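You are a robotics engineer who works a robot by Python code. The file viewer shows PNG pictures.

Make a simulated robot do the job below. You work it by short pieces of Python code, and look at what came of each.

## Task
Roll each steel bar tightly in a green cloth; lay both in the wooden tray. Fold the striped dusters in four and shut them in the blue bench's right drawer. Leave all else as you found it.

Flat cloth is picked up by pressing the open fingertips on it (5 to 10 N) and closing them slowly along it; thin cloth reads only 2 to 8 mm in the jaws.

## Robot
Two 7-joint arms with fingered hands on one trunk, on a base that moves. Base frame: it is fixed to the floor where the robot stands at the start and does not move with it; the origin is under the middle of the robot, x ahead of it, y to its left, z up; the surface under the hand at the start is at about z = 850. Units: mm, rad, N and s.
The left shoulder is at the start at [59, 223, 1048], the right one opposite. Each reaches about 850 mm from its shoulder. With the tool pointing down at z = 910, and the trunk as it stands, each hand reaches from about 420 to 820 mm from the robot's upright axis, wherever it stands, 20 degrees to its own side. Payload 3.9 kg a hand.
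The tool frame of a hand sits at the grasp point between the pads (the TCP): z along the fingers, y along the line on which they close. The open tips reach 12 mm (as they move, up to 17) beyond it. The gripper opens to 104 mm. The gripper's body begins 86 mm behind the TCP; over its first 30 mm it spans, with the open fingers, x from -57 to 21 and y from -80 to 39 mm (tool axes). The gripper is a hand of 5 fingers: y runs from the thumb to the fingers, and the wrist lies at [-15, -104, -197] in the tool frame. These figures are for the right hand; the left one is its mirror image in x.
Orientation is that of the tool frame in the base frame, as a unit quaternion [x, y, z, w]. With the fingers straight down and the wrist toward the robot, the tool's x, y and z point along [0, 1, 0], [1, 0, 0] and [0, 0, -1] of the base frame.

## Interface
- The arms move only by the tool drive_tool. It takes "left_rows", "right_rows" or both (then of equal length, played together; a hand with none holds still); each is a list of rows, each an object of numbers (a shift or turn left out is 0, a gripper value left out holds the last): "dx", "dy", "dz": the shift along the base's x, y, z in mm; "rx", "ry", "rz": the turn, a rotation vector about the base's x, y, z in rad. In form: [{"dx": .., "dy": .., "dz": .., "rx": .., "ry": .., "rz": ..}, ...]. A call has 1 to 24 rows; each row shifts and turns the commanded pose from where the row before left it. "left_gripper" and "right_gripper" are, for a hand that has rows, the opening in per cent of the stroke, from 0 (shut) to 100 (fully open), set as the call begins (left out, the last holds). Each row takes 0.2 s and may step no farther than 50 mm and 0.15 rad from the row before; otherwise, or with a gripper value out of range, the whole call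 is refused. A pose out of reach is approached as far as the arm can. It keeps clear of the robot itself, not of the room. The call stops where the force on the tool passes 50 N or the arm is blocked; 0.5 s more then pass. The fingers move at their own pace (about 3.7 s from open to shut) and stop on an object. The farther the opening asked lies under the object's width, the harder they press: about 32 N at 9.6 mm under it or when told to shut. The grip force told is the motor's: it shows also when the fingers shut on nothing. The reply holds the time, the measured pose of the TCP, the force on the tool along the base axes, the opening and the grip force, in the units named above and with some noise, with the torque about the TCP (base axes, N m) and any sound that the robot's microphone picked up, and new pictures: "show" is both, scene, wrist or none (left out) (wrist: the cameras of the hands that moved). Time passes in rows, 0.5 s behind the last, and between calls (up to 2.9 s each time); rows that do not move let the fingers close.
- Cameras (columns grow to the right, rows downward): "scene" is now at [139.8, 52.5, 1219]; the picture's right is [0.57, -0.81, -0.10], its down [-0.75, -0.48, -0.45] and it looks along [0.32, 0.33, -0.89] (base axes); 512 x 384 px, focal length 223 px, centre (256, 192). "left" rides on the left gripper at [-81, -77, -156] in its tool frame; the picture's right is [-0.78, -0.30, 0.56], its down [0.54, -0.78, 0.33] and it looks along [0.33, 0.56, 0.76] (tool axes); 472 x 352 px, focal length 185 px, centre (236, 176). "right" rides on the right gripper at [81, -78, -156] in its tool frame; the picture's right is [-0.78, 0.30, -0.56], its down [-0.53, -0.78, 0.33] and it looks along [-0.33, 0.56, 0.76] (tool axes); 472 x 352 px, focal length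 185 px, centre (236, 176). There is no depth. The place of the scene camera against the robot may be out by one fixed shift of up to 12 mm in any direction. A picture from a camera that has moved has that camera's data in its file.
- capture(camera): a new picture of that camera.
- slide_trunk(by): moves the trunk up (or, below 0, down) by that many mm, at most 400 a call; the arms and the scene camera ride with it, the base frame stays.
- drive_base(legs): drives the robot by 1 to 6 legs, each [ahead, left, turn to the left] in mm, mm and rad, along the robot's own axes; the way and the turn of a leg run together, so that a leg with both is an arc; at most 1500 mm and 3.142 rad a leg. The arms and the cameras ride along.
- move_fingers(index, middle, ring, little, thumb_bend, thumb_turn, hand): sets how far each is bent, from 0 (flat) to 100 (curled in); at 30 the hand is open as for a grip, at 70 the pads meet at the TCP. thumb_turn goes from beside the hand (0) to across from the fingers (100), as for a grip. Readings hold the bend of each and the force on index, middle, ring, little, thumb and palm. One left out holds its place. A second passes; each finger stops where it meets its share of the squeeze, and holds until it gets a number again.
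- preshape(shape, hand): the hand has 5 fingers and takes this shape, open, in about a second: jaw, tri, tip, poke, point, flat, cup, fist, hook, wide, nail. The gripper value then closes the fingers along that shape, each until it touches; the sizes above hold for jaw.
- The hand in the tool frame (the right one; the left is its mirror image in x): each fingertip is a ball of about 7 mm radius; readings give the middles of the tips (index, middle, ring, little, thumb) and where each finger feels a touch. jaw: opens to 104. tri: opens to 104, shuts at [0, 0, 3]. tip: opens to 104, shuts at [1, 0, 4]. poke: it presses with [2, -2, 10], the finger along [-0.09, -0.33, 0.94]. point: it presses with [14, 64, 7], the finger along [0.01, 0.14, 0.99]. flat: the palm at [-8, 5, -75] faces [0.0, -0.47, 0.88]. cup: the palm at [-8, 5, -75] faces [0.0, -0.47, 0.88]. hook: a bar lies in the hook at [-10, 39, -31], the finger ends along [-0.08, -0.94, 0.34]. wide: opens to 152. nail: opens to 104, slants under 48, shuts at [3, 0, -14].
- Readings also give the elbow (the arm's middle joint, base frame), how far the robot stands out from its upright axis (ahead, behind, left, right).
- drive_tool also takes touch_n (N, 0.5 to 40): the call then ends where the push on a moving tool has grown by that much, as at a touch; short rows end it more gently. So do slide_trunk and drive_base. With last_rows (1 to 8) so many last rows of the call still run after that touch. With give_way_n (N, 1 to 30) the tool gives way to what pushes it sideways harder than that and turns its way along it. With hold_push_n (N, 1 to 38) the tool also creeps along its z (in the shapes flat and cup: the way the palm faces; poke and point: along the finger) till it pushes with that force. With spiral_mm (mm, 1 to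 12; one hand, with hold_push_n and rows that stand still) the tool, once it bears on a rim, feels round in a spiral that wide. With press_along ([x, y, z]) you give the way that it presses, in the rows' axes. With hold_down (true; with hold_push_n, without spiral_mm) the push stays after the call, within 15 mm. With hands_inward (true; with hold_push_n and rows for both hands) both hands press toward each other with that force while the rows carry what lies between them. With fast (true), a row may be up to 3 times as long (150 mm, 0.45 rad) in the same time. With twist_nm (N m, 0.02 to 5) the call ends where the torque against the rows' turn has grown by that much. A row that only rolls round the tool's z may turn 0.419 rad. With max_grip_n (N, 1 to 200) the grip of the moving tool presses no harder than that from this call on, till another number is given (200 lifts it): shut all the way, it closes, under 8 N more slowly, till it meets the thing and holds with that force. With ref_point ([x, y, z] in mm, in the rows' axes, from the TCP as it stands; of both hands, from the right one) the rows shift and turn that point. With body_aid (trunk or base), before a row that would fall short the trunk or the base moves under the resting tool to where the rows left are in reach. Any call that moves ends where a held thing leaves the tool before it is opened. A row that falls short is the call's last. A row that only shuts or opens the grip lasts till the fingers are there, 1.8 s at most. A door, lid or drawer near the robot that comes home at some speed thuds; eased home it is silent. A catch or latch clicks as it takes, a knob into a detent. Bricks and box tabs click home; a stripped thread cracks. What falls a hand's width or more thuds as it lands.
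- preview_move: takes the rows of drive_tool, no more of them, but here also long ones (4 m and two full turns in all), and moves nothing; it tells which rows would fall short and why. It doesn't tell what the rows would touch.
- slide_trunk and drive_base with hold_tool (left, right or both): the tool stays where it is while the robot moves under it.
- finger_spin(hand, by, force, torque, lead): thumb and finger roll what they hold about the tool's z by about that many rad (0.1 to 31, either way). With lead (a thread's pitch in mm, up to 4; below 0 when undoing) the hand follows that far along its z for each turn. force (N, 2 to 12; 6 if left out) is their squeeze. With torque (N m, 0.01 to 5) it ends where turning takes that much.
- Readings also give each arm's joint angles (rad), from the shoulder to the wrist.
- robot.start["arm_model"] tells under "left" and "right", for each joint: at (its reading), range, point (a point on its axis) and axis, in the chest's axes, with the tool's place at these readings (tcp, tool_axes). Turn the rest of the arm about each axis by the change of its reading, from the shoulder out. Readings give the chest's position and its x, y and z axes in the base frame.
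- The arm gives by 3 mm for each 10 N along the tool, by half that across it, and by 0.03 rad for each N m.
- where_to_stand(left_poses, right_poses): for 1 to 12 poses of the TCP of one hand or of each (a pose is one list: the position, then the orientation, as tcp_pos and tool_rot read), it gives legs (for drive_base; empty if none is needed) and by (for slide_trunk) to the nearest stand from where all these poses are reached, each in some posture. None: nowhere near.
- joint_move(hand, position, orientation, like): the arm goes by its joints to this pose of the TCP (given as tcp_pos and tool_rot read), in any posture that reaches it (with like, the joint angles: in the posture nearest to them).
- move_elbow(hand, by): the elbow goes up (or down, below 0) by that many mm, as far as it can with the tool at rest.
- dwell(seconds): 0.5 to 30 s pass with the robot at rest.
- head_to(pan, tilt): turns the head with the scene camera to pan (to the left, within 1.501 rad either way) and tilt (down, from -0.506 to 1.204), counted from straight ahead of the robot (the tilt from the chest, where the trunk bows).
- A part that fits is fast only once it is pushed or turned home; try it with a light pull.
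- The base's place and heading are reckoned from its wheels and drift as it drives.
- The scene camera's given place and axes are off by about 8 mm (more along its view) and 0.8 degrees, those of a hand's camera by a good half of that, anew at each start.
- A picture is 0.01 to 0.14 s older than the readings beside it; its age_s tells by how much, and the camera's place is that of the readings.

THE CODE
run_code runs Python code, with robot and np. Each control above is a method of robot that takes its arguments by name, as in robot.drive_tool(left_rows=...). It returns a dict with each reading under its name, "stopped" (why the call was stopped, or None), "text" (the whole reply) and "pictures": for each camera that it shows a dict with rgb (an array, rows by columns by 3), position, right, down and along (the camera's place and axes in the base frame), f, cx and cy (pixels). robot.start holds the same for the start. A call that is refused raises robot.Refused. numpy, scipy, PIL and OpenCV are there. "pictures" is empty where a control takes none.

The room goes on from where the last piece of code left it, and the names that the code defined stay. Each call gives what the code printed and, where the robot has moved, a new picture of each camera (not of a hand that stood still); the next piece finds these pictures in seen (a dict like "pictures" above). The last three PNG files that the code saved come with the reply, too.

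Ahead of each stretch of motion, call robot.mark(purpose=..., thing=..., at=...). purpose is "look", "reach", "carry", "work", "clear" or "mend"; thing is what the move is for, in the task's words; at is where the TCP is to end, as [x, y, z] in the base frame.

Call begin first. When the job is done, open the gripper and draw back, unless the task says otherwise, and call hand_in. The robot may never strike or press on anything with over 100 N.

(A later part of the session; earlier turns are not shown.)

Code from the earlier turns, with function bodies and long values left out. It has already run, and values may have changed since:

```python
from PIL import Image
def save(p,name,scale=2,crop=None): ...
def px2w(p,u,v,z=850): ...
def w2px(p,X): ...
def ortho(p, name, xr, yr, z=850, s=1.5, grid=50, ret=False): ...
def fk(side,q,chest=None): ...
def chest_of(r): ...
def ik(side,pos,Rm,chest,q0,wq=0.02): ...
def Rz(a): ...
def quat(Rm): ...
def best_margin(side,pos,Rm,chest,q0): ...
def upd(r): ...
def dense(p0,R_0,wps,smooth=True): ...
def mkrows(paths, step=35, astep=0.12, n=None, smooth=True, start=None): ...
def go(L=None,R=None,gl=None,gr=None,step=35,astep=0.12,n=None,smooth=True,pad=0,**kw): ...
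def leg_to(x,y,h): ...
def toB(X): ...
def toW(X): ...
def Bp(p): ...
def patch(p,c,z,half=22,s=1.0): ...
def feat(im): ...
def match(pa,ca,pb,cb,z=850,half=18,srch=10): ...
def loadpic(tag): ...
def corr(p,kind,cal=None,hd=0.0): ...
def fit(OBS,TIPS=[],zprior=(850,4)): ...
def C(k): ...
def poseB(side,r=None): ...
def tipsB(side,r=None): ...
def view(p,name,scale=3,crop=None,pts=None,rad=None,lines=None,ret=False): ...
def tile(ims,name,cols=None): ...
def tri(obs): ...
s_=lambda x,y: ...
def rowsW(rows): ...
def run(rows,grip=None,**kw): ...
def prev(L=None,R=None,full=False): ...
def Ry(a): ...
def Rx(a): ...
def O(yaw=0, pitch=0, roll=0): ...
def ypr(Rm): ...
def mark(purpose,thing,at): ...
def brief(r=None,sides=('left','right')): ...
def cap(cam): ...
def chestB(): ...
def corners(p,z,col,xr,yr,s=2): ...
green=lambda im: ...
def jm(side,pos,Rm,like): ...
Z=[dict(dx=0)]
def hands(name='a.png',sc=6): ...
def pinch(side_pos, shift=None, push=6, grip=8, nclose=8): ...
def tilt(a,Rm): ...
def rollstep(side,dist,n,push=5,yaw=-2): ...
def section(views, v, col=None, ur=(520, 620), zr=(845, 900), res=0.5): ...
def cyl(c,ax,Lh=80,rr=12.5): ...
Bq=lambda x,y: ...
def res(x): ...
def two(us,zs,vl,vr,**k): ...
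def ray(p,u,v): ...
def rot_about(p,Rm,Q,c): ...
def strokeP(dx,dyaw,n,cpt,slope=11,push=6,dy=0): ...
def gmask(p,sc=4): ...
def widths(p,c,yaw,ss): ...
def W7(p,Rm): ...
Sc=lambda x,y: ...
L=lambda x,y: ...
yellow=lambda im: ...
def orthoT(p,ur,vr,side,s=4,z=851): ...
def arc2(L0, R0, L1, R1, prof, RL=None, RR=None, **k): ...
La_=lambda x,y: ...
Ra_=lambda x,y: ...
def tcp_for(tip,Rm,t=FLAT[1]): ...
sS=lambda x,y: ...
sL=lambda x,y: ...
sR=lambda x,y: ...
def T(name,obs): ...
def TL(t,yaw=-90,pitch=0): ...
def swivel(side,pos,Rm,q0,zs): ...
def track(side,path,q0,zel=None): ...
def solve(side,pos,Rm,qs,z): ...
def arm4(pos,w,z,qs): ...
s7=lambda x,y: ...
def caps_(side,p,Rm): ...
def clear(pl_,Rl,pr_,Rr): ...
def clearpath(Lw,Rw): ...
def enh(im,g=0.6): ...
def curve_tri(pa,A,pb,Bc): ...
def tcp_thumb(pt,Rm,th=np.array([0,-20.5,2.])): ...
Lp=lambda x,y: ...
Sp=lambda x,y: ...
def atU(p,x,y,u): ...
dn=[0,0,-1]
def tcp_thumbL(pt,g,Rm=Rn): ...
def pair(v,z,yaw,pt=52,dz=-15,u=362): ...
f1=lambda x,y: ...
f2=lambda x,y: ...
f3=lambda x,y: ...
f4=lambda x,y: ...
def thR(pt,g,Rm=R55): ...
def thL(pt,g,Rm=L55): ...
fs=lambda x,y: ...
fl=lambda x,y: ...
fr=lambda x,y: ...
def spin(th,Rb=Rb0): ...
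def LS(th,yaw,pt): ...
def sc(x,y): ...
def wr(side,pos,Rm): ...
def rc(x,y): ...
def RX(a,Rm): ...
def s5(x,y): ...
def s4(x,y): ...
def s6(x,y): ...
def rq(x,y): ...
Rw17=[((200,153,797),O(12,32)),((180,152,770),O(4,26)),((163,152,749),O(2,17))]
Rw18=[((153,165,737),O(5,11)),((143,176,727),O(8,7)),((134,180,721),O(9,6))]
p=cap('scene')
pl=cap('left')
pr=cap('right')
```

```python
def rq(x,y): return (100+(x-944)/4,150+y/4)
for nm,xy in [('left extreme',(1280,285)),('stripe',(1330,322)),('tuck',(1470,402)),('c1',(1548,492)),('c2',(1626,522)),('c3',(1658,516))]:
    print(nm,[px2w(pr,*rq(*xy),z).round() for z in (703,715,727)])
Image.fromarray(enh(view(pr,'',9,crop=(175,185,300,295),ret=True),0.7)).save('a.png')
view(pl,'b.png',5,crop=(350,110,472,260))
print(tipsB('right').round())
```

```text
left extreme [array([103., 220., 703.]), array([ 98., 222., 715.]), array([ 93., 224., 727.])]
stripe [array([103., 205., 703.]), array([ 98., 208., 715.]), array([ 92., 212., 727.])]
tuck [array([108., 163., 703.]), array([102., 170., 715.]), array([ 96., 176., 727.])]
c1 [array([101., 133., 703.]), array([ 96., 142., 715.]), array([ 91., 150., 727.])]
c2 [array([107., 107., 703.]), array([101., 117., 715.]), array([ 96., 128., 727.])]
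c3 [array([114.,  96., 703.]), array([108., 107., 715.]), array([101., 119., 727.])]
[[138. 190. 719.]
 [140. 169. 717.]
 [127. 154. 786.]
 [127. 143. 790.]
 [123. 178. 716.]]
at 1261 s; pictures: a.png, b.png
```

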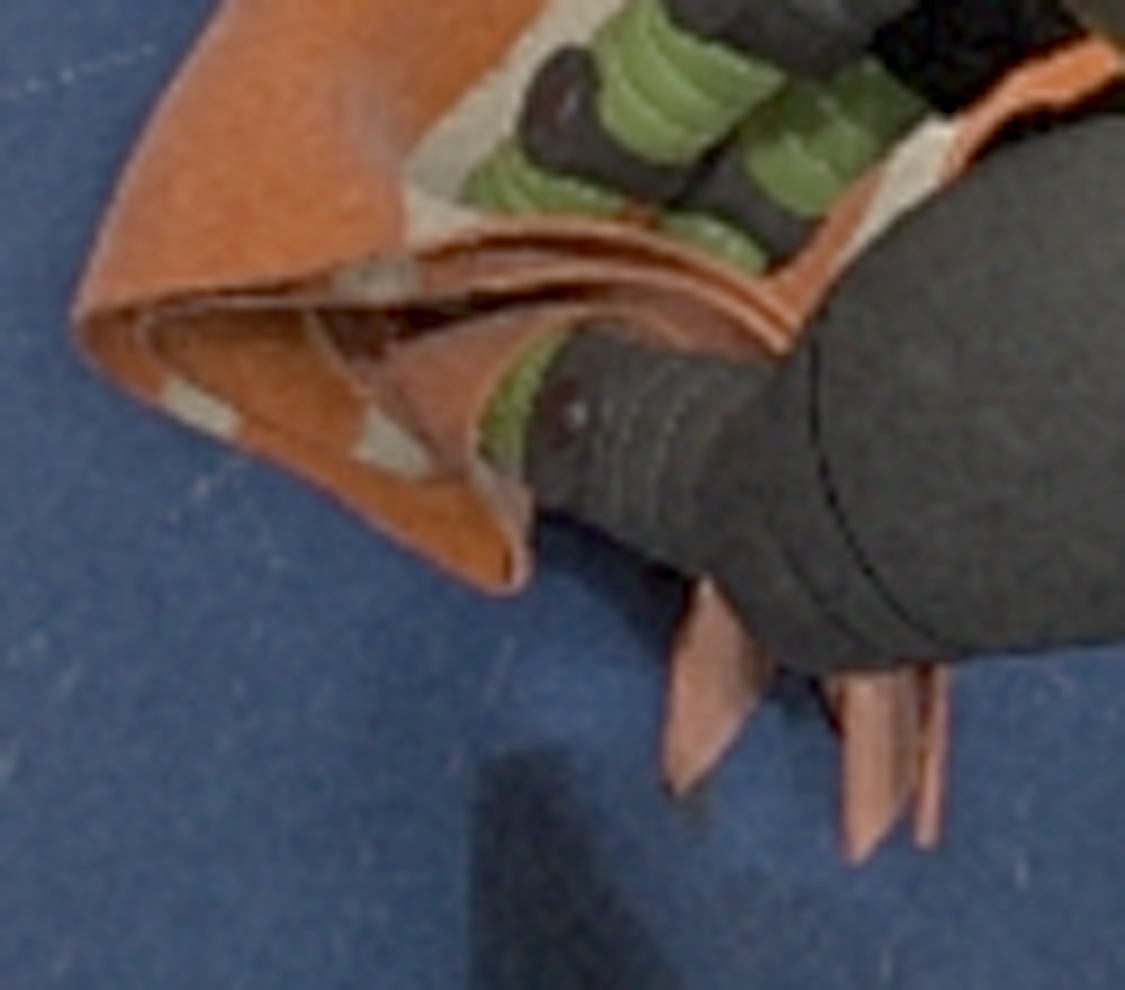

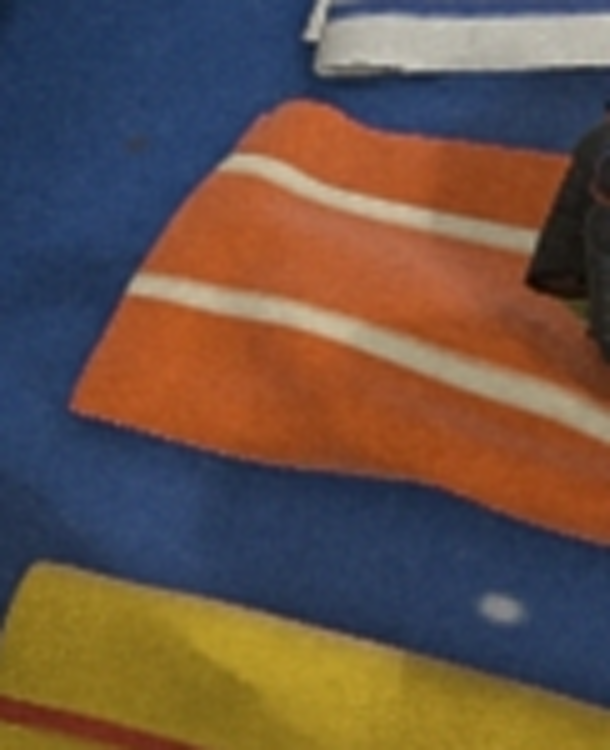

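```python
Rw19=[((126,170,720),O(6,5))]
prev(R=Rw19)
go(R=Rw19,n=3)
mark('clear','orange striped duster',(130,130,860))
run({'right':Z*4},{'right':36})
brief(sides=['right'])
pr=cap('right'); a=enh(view(pr,'',4,crop=(100,150,336,326),ret=True),0.7)
Rw20=[((118,170,735),O(6,5)),((118,168,765),O(6,6)),((130,150,810),O(8,10)),((150,110,850),O(10,14))]
prev(R=Rw20)
Image.fromarray(a).save('a.png')
```

```text
PREV: every row is in reach
t 1263.2 stopped: None
  right [125.7 170.1 719.8] [ 6.3  5.  -0.2] F [0.  0.  0.1] gap 39.4 grip 0.0 ff [0.0, 0.0, 0.0, 0.1, 0.1, 0.0] elb [-116. -126.  833.] m 0.40 j2
PREV: every row is in reach
at 1263 s; pictures: scene, right, a.png
```

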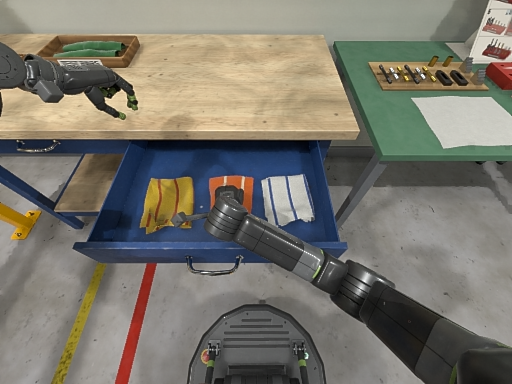

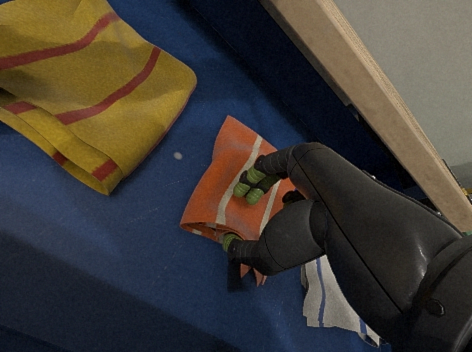

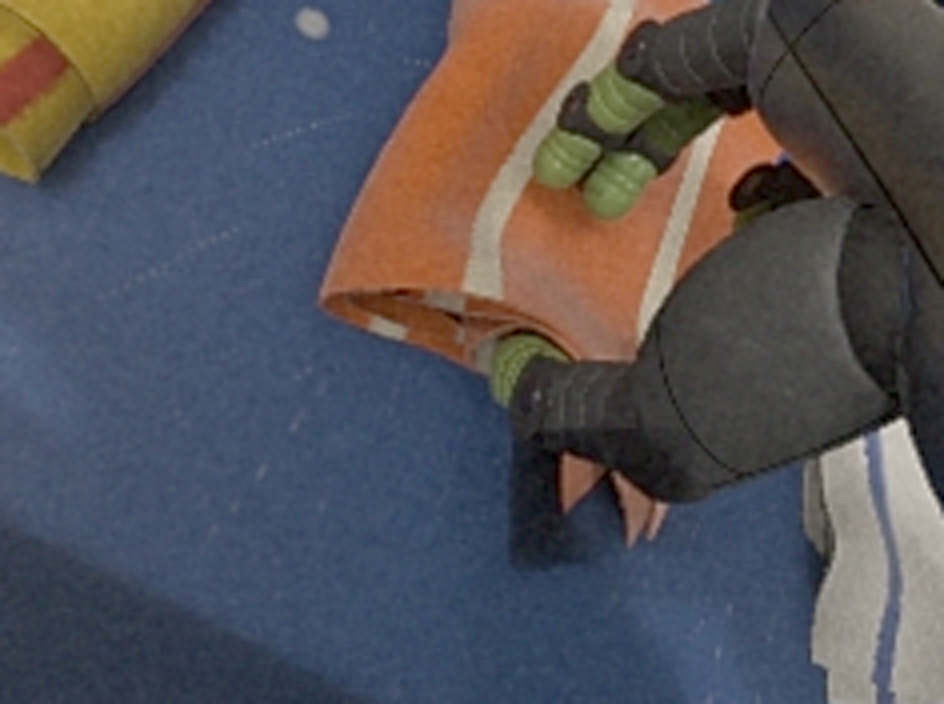

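```python
Rw20=[((110,170,722),O(6,3)),((106,168,745),O(6,3)),((114,155,790),O(8,7)),((135,110,840),O(10,12))]
prev(R=Rw20)
go(R=Rw20,step=16)
brief(sides=['right'])
p=cap('scene'); view(p,'s.png',6,crop=(130,150,330,250))
pl=cap('left'); pr=cap('right')
tile([view(pl,'',4,crop=(236,110,472,286),ret=True),enh(view(pr,'',4,crop=(60,176,296,352),ret=True),0.7)],'h.png',2)
```

```text
PREV: every row is in reach
t 1265.6 stopped: None
  right [135.3 110.1 840.5] [ 9.7 12.1  0.3] F [-0.1  0.  -0.1] gap 39.1 grip 0.1 ff [0.0, 0.0, 0.1, 0.1, 0.0, 0.0] elb [ -90. -173.  851.] m 0.34 j6
at 1266 s; pictures: scene, right, s.png, h.png
```

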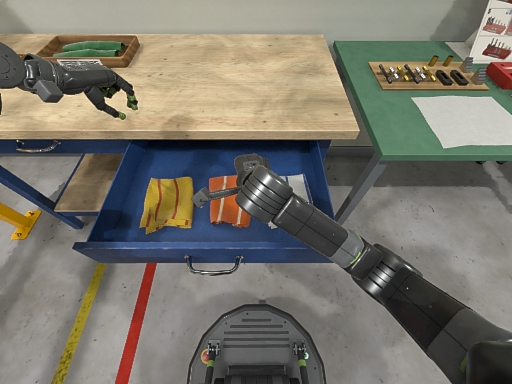

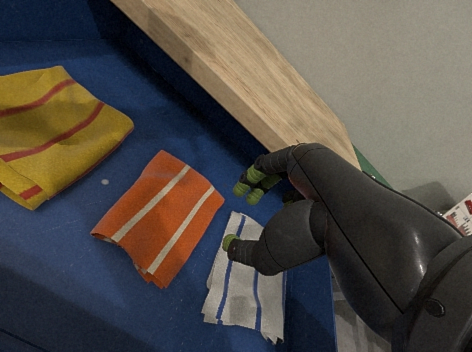

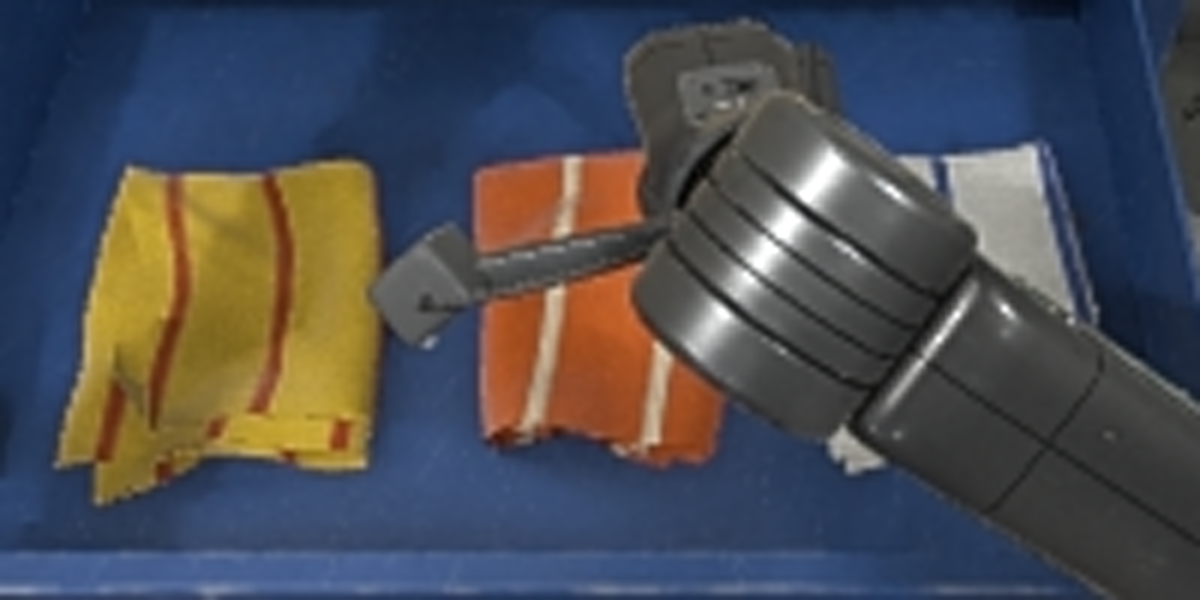

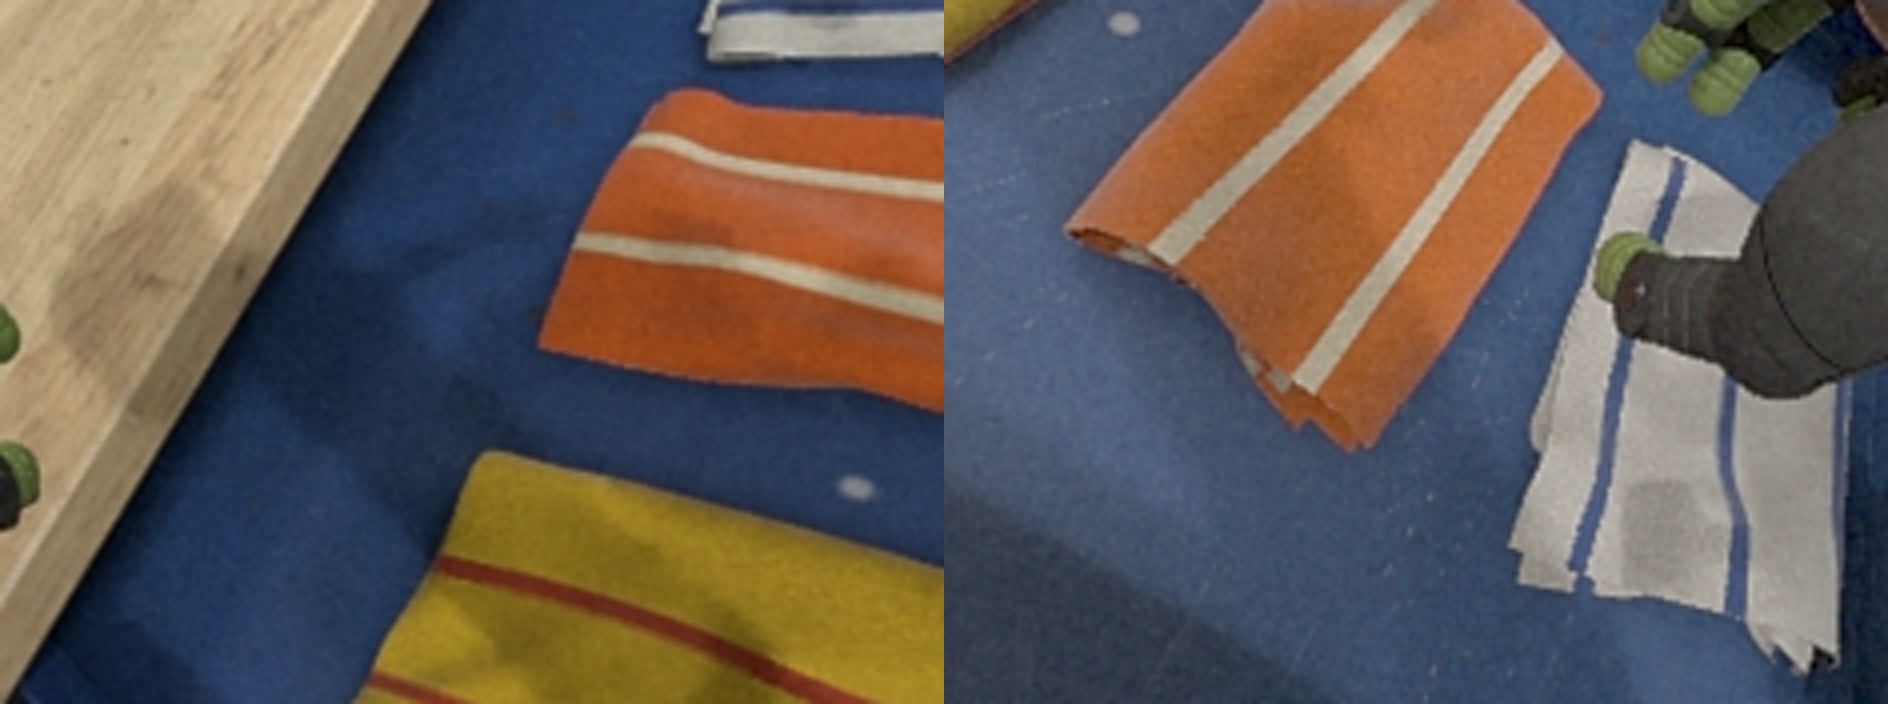

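```python
Image.fromarray(enh(view(pr,'',12,crop=(85,215,180,295),ret=True),0.7)).save('a.png')
ortho(pr,'o.png',(40,310),(-120,300),z=708,s=2.6)
def rq(x,y): return (60+(x-944)/4,176+y/4)
def s6(x,y): return (130+x/6,150+y/6)
T('nl',[(p,s6(485,436)),(pr,rq(1066,232))])
T('s4',[(p,s6(535,428)),(pr,rq(1163,257))])
T('s5',[(p,s6(651,446)),(pr,rq(1305,387))])
T('nr',[(p,s6(713,456)),(pr,rq(1368,447))])
T('fl',[(p,s6(474,170)),(pl,(236+540/4,110+347/4)),(pr,(161,149.5))])
ortho(p,'o2.png',(30,310),(80,480),z=708,s=2.6)
```

```text
nl [ 80.7 209.3 732.9] [[-0.1, 0.0], [0.2, 0.1]]
s4 [ 92.1 188.2 718.5] [[0.1, -0.0], [-0.2, 0.0]]
s5 [ 85.4 131.6 712.8] [[0.1, -0.1], [-0.4, 0.1]]
nr [ 84.3 101.9 702.5] [[-0.0, 0.1], [0.2, -0.1]]
fl [255.5 238.6 708.8] [[-0.0, 0.3], [-0.3, -0.2], [0.2, -0.3]]
at 1266 s; pictures: a.png, o.png, o2.png
```

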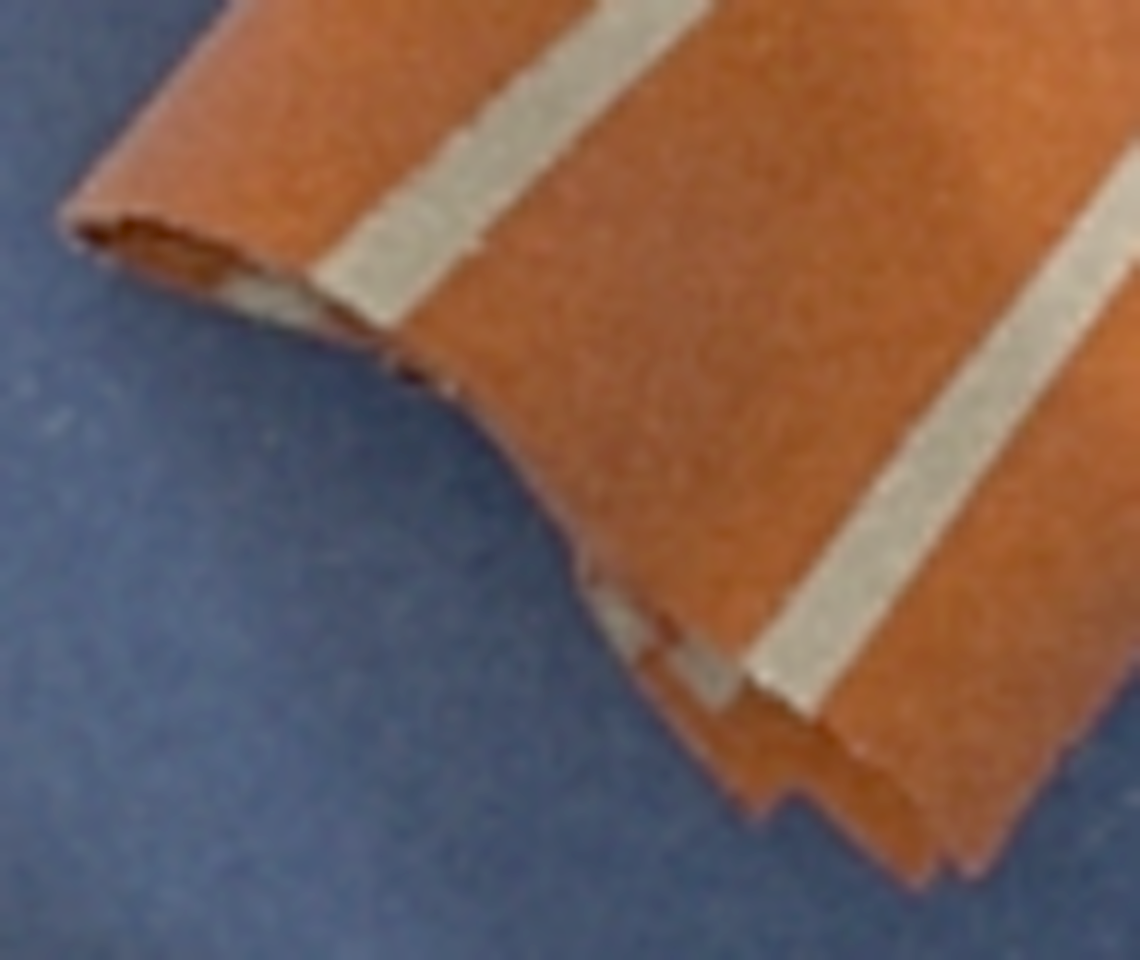

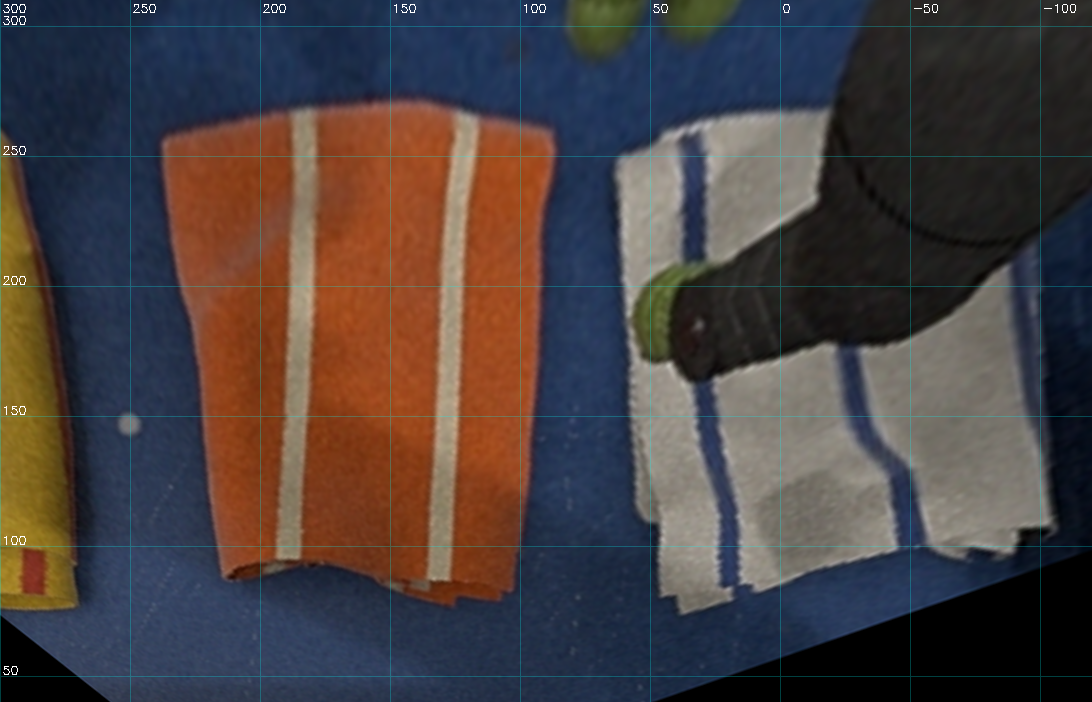

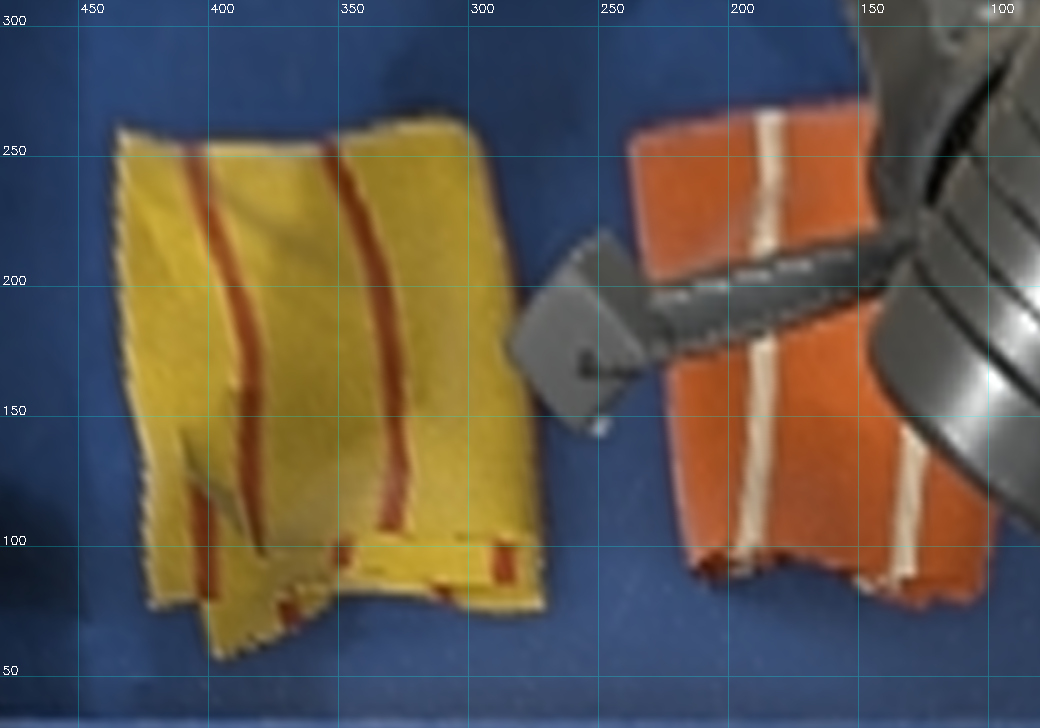

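```python
Lw21=[((235,380,900),O(-35,6)),((185,355,820),O(-35,-4)),((160,340,775),O(-35,-10))]
Rw21=[((145,40,885),O(10,18)),((150,-50,925),O(10,24)),((150,-110,950),O(10,28))]
prev(L=Lw21,R=Rw21); clearpath(Lw21,Rw21)
mark('reach','yellow striped duster',Lw21[-1][0])
go(L=Lw21,R=Rw21,gl=0,step=30,max_grip_n=8)
brief()
p=cap('scene'); view(p,'s.png',6,crop=(130,150,330,250))
pl=cap('left'); pr=cap('right')
tile([view(pl,'',2,ret=True),view(pr,'',2,ret=True)],'h.png',2)
```

```text
PREV: every row is in reach
clear [(np.float64(239.1), 0, 0), (np.float64(245.9), 0, 0), (np.float64(291.1), 0, 0)]
t 1268.7 stopped: None
  left [160.6 340.2 776. ] [-35.   -9.9   0. ] F [ 0.8 -0.7  0.3] gap 0.0 grip 3.4 ff [0.1, 0.1, 0.1, 0.0, 0.0, 0.0] elb [-141.  557.  967.] m 0.73 j4
  right [ 150.2 -110.3  949.8] [10.1 27.9 -0.3] F [ 0.1  0.2 -0.3] gap 39.1 grip 0.0 ff [0.0, 0.0, 0.0, 0.1, 0.1, 0.0] elb [-164. -370.  908.] m 0.09 j4
at 1271 s; pictures: scene, right, left, s.png, h.png
```

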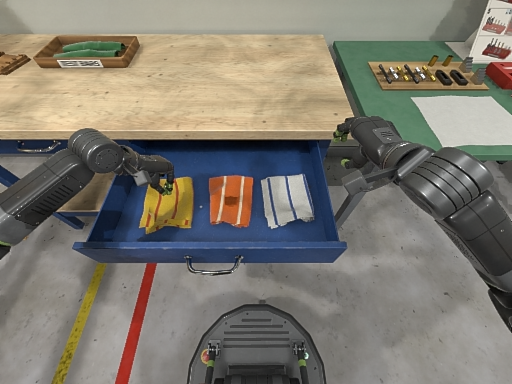

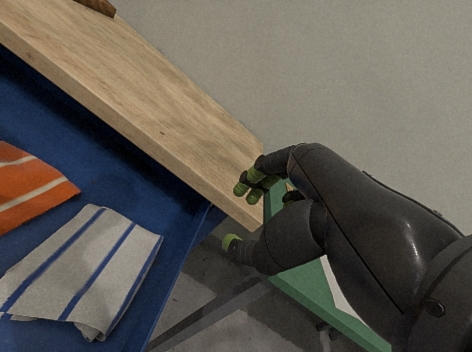

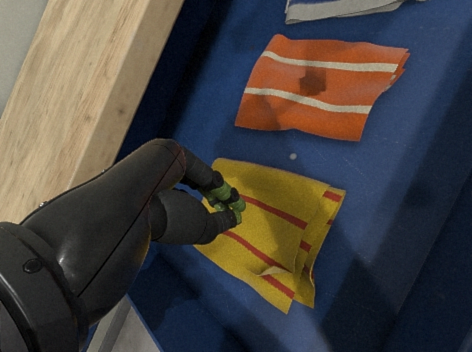

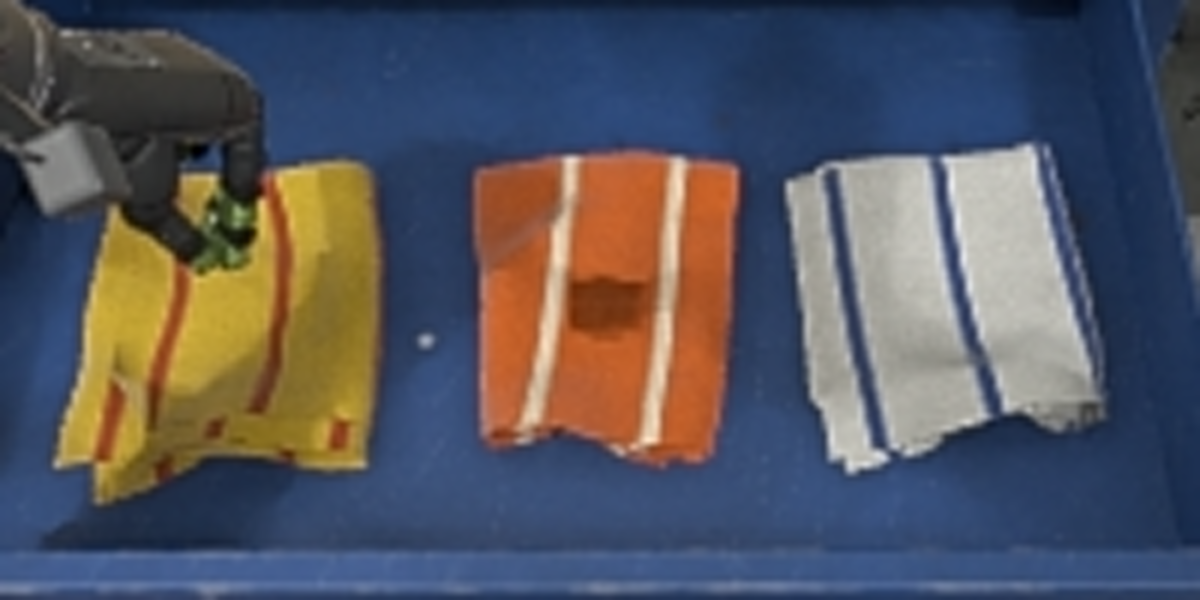

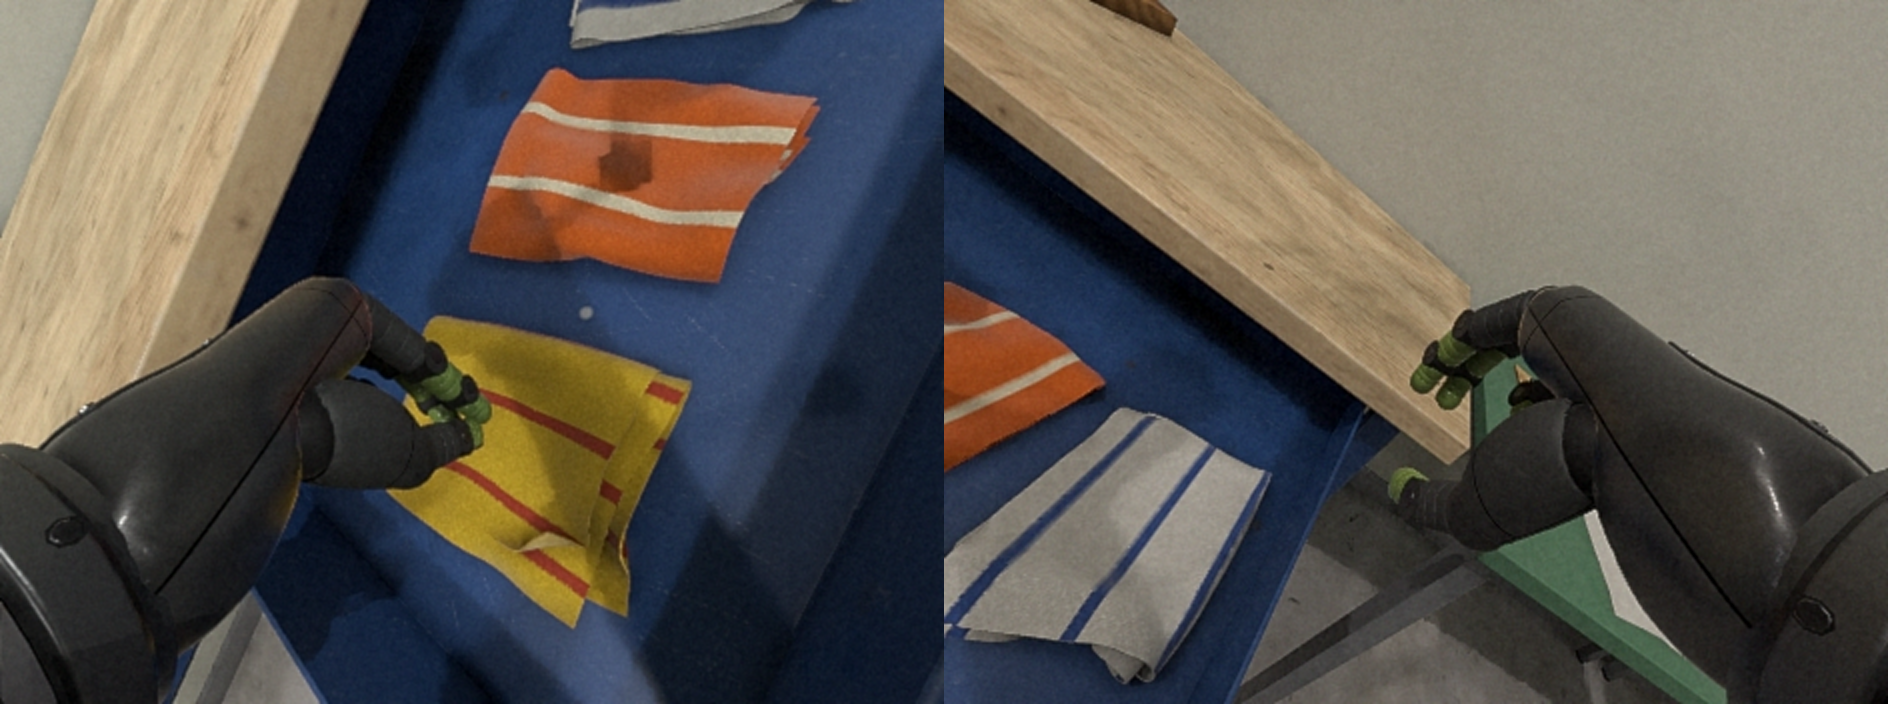

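```python
view(pl,'a.png',8,crop=(215,215,345,325))
Image.fromarray(enh(view(pr,'',8,crop=(0,260,140,352),ret=True),0.7)).save('b.png')
view(pl,'c.png',6,crop=(225,0,440,150))
def s6(x,y): return (130+x/6,150+y/6)
T('o nl',[(p,s6(485,438)),(pl,(360,141))])
T('o s4',[(p,s6(535,428)),(pl,(371,109))])
T('o s5',[(p,s6(651,446)),(pl,(397,67.5))])
```

```text
o nl [ 89.9 214.1 709.1] [[-0.3, 0.4], [-0.8, -1.0]]
o s4 [ 90.3 186.2 724. ] [[0.2, -0.3], [0.7, 0.8]]
o s5 [ 86.4 130.7 711.7] [[0.1, -0.3], [0.6, 0.6]]
at 1271 s; pictures: a.png, b.png, c.png
```

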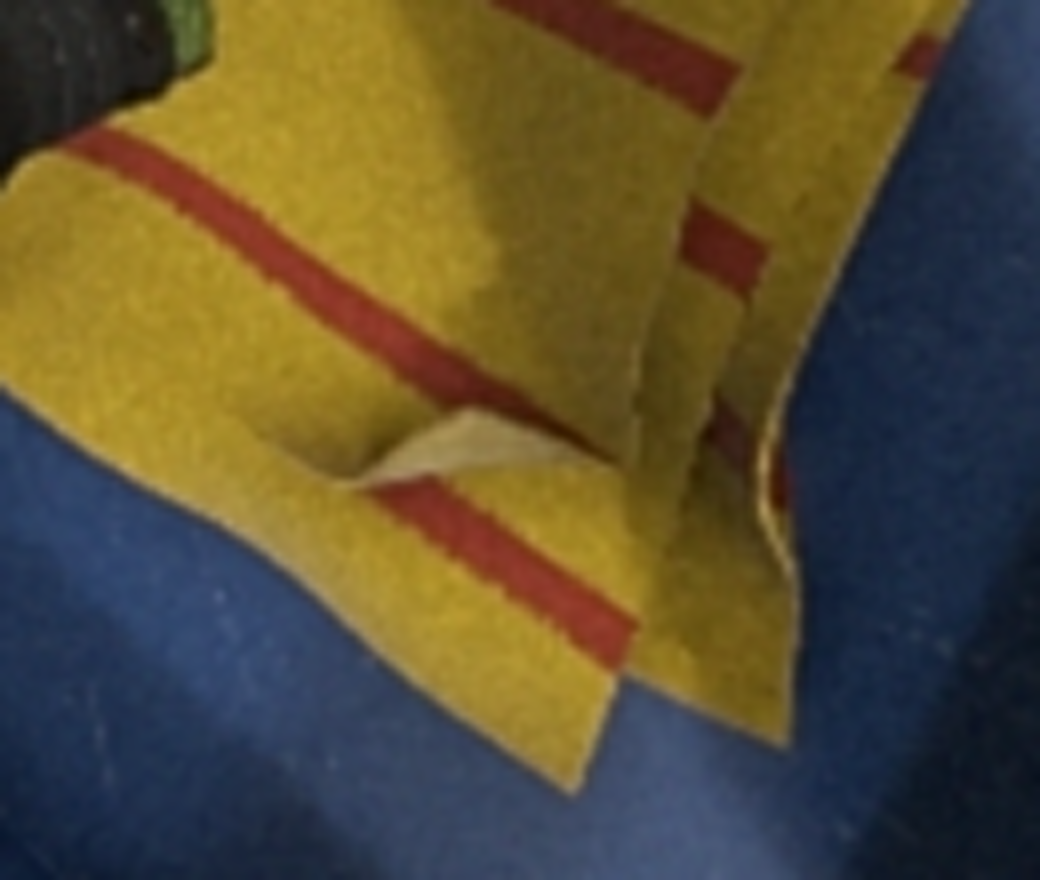

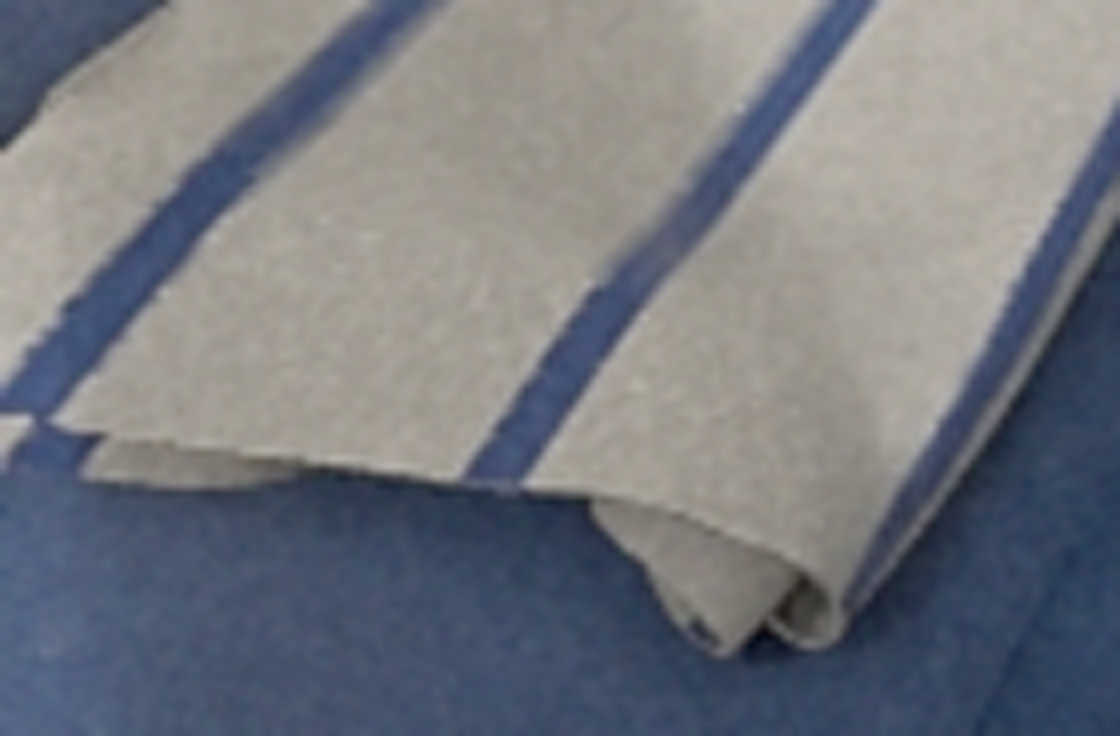

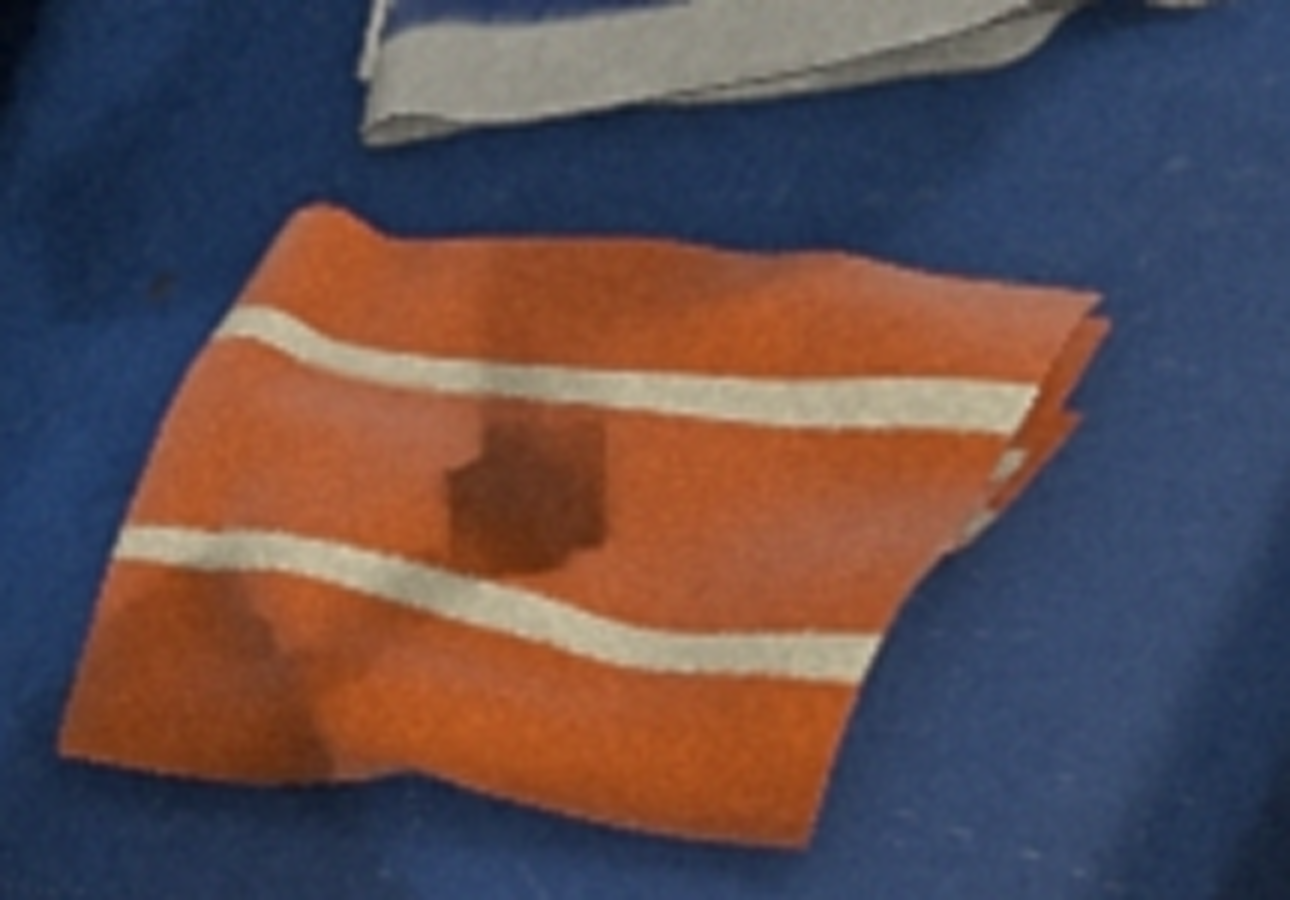

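```python
view(p,'a.png',16,crop=(135,195,195,240))
def l8(x,y): return (215+x/8,215+y/8)
for nm,xy,z in [('hingeA',(250,425),712),('bend',(340,487),720),('hingeB',(625,467),712),('tip',(470,410),732),('c2',(575,795),704),('c3',(785,748),702),('hump',(765,480),720),('edge',(720,110),714)]:
    print(nm,px2w(pl,*l8(*xy),z).round(),px2w(pl,*l8(*xy),z+10).round())
print(tipsB('left').round())
```

```text
hingeA [142. 409. 712.] [139. 404. 722.]
bend [123. 403. 720.] [121. 399. 730.]
hingeB [ 91. 379. 712.] [ 90. 375. 722.]
tip [109. 378. 732.] [107. 374. 742.]
c2 [ 80. 425. 704.] [ 79. 420. 714.]
c3 [ 60. 402. 702.] [ 60. 397. 712.]
hump [ 75. 367. 720.] [ 75. 364. 730.]
edge [100. 328. 714.] [ 99. 327. 724.]
[[158. 332. 772.]
 [169. 345. 772.]
 [179. 358. 836.]
 [185. 367. 842.]
 [156. 344. 774.]]
at 1271 s; pictures: a.png
```

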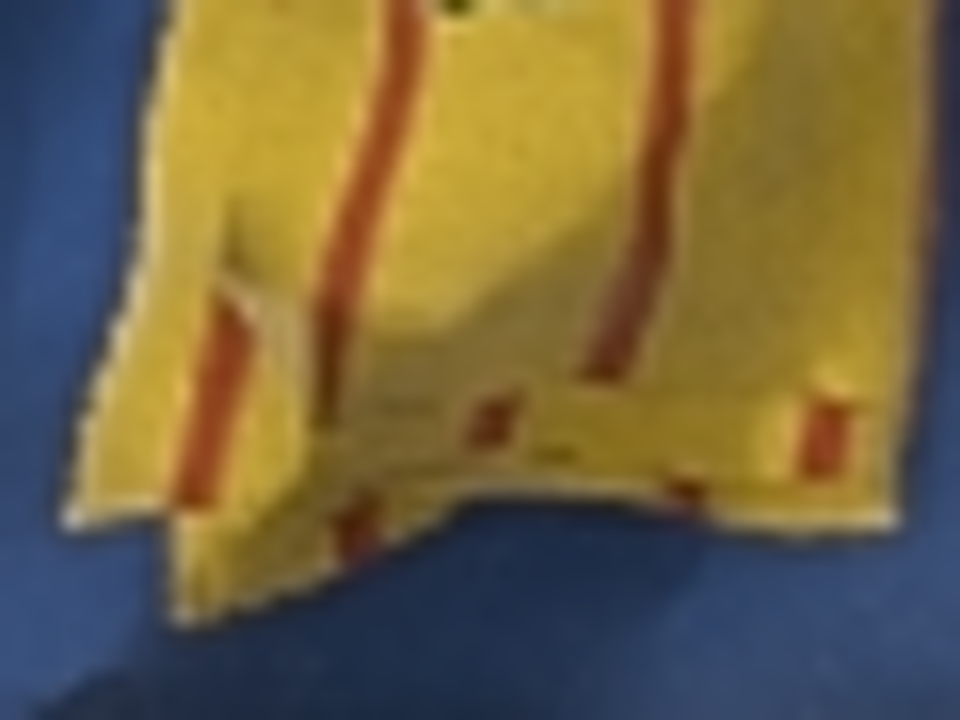

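```python
LB=O(-35,-10)
Lw22=[((135,345,745),LB),((123,355,724),LB),((112,377,721),LB),((100,398,719),LB)]
prev(L=Lw22)
mark('work','yellow striped duster',Lw22[-1][0])
go(L=Lw22,step=12)
brief(sides=['left'])
run({'left':Z*10},hold_push_n=5,press_along=dn)
brief(sides=['left']); print(tipsB('left').round())
pl=cap('left'); view(pl,'a.png',6,crop=(190,150,340,290))
```

```text
PREV: every row is in reach
t 1275.2 stopped: None
  left [ 99.6 397.6 719.1] [-34.9  -9.9  -0.1] F [ 0.7 -0.8  0. ] gap 0.0 grip 8.3 ff [0.1, 0.0, 0.1, 0.0, 0.1, 0.1] elb [-209.  594.  988.] m 0.66 j4
t 1277.4 stopped: None
  left [100.3 397.7 712.1] [-34.9  -9.8   0. ] F [ 0.9 -1.4  4.9] gap 0.0 grip 7.8 ff [0.1, 0.1, 0.0, 0.0, 0.0, 0.0] elb [-208.  593.  985.] m 0.68 j4
[[ 97. 389. 708.]
 [108. 404. 709.]
 [119. 415. 778.]
 [127. 423. 782.]
 [ 97. 400. 710.]]
at 1278 s; pictures: scene, left, a.png
```

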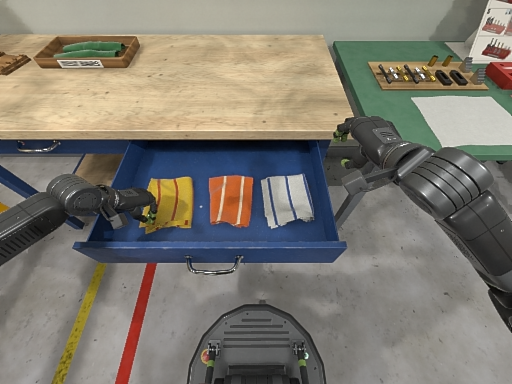

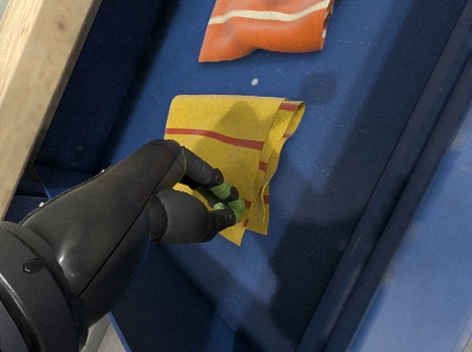

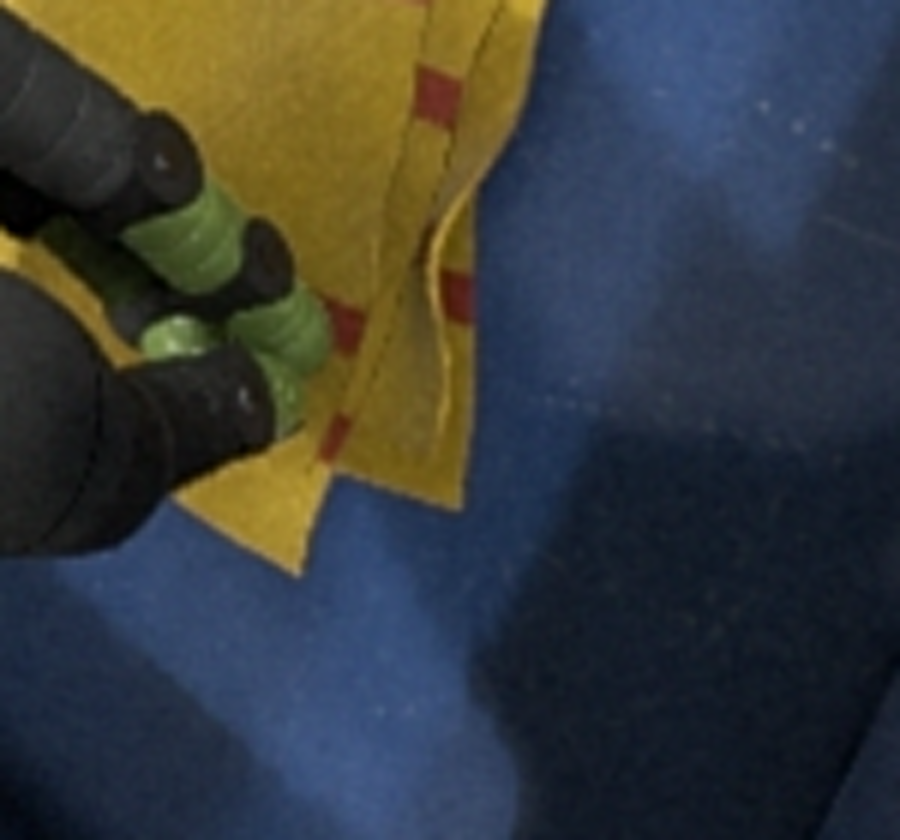

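```python
mark('clear','yellow striped duster',(110,385,790))
Lw23=[((100,399,722),LB),((100,399,740),LB),((110,385,790),O(-35,-6))]
go(L=Lw23,step=10)
brief(sides=['left'])
pl=cap('left'); view(pl,'a.png',5,crop=(170,130,350,320))
p=cap('scene'); view(p,'s.png',6,crop=(120,150,330,250))
```

```text
t 1280.0 stopped: None
  left [109.  385.4 787.4] [-34.9  -6.5   0.1] F [ 0.6 -0.6  0.1] gap 0.0 grip 3.0 ff [0.0, 0.1, 0.0, 0.0, 0.1, 0.0] elb [-207.  602. 1009.] m 0.55 j4
at 1280 s; pictures: scene, left, a.png, s.png
```

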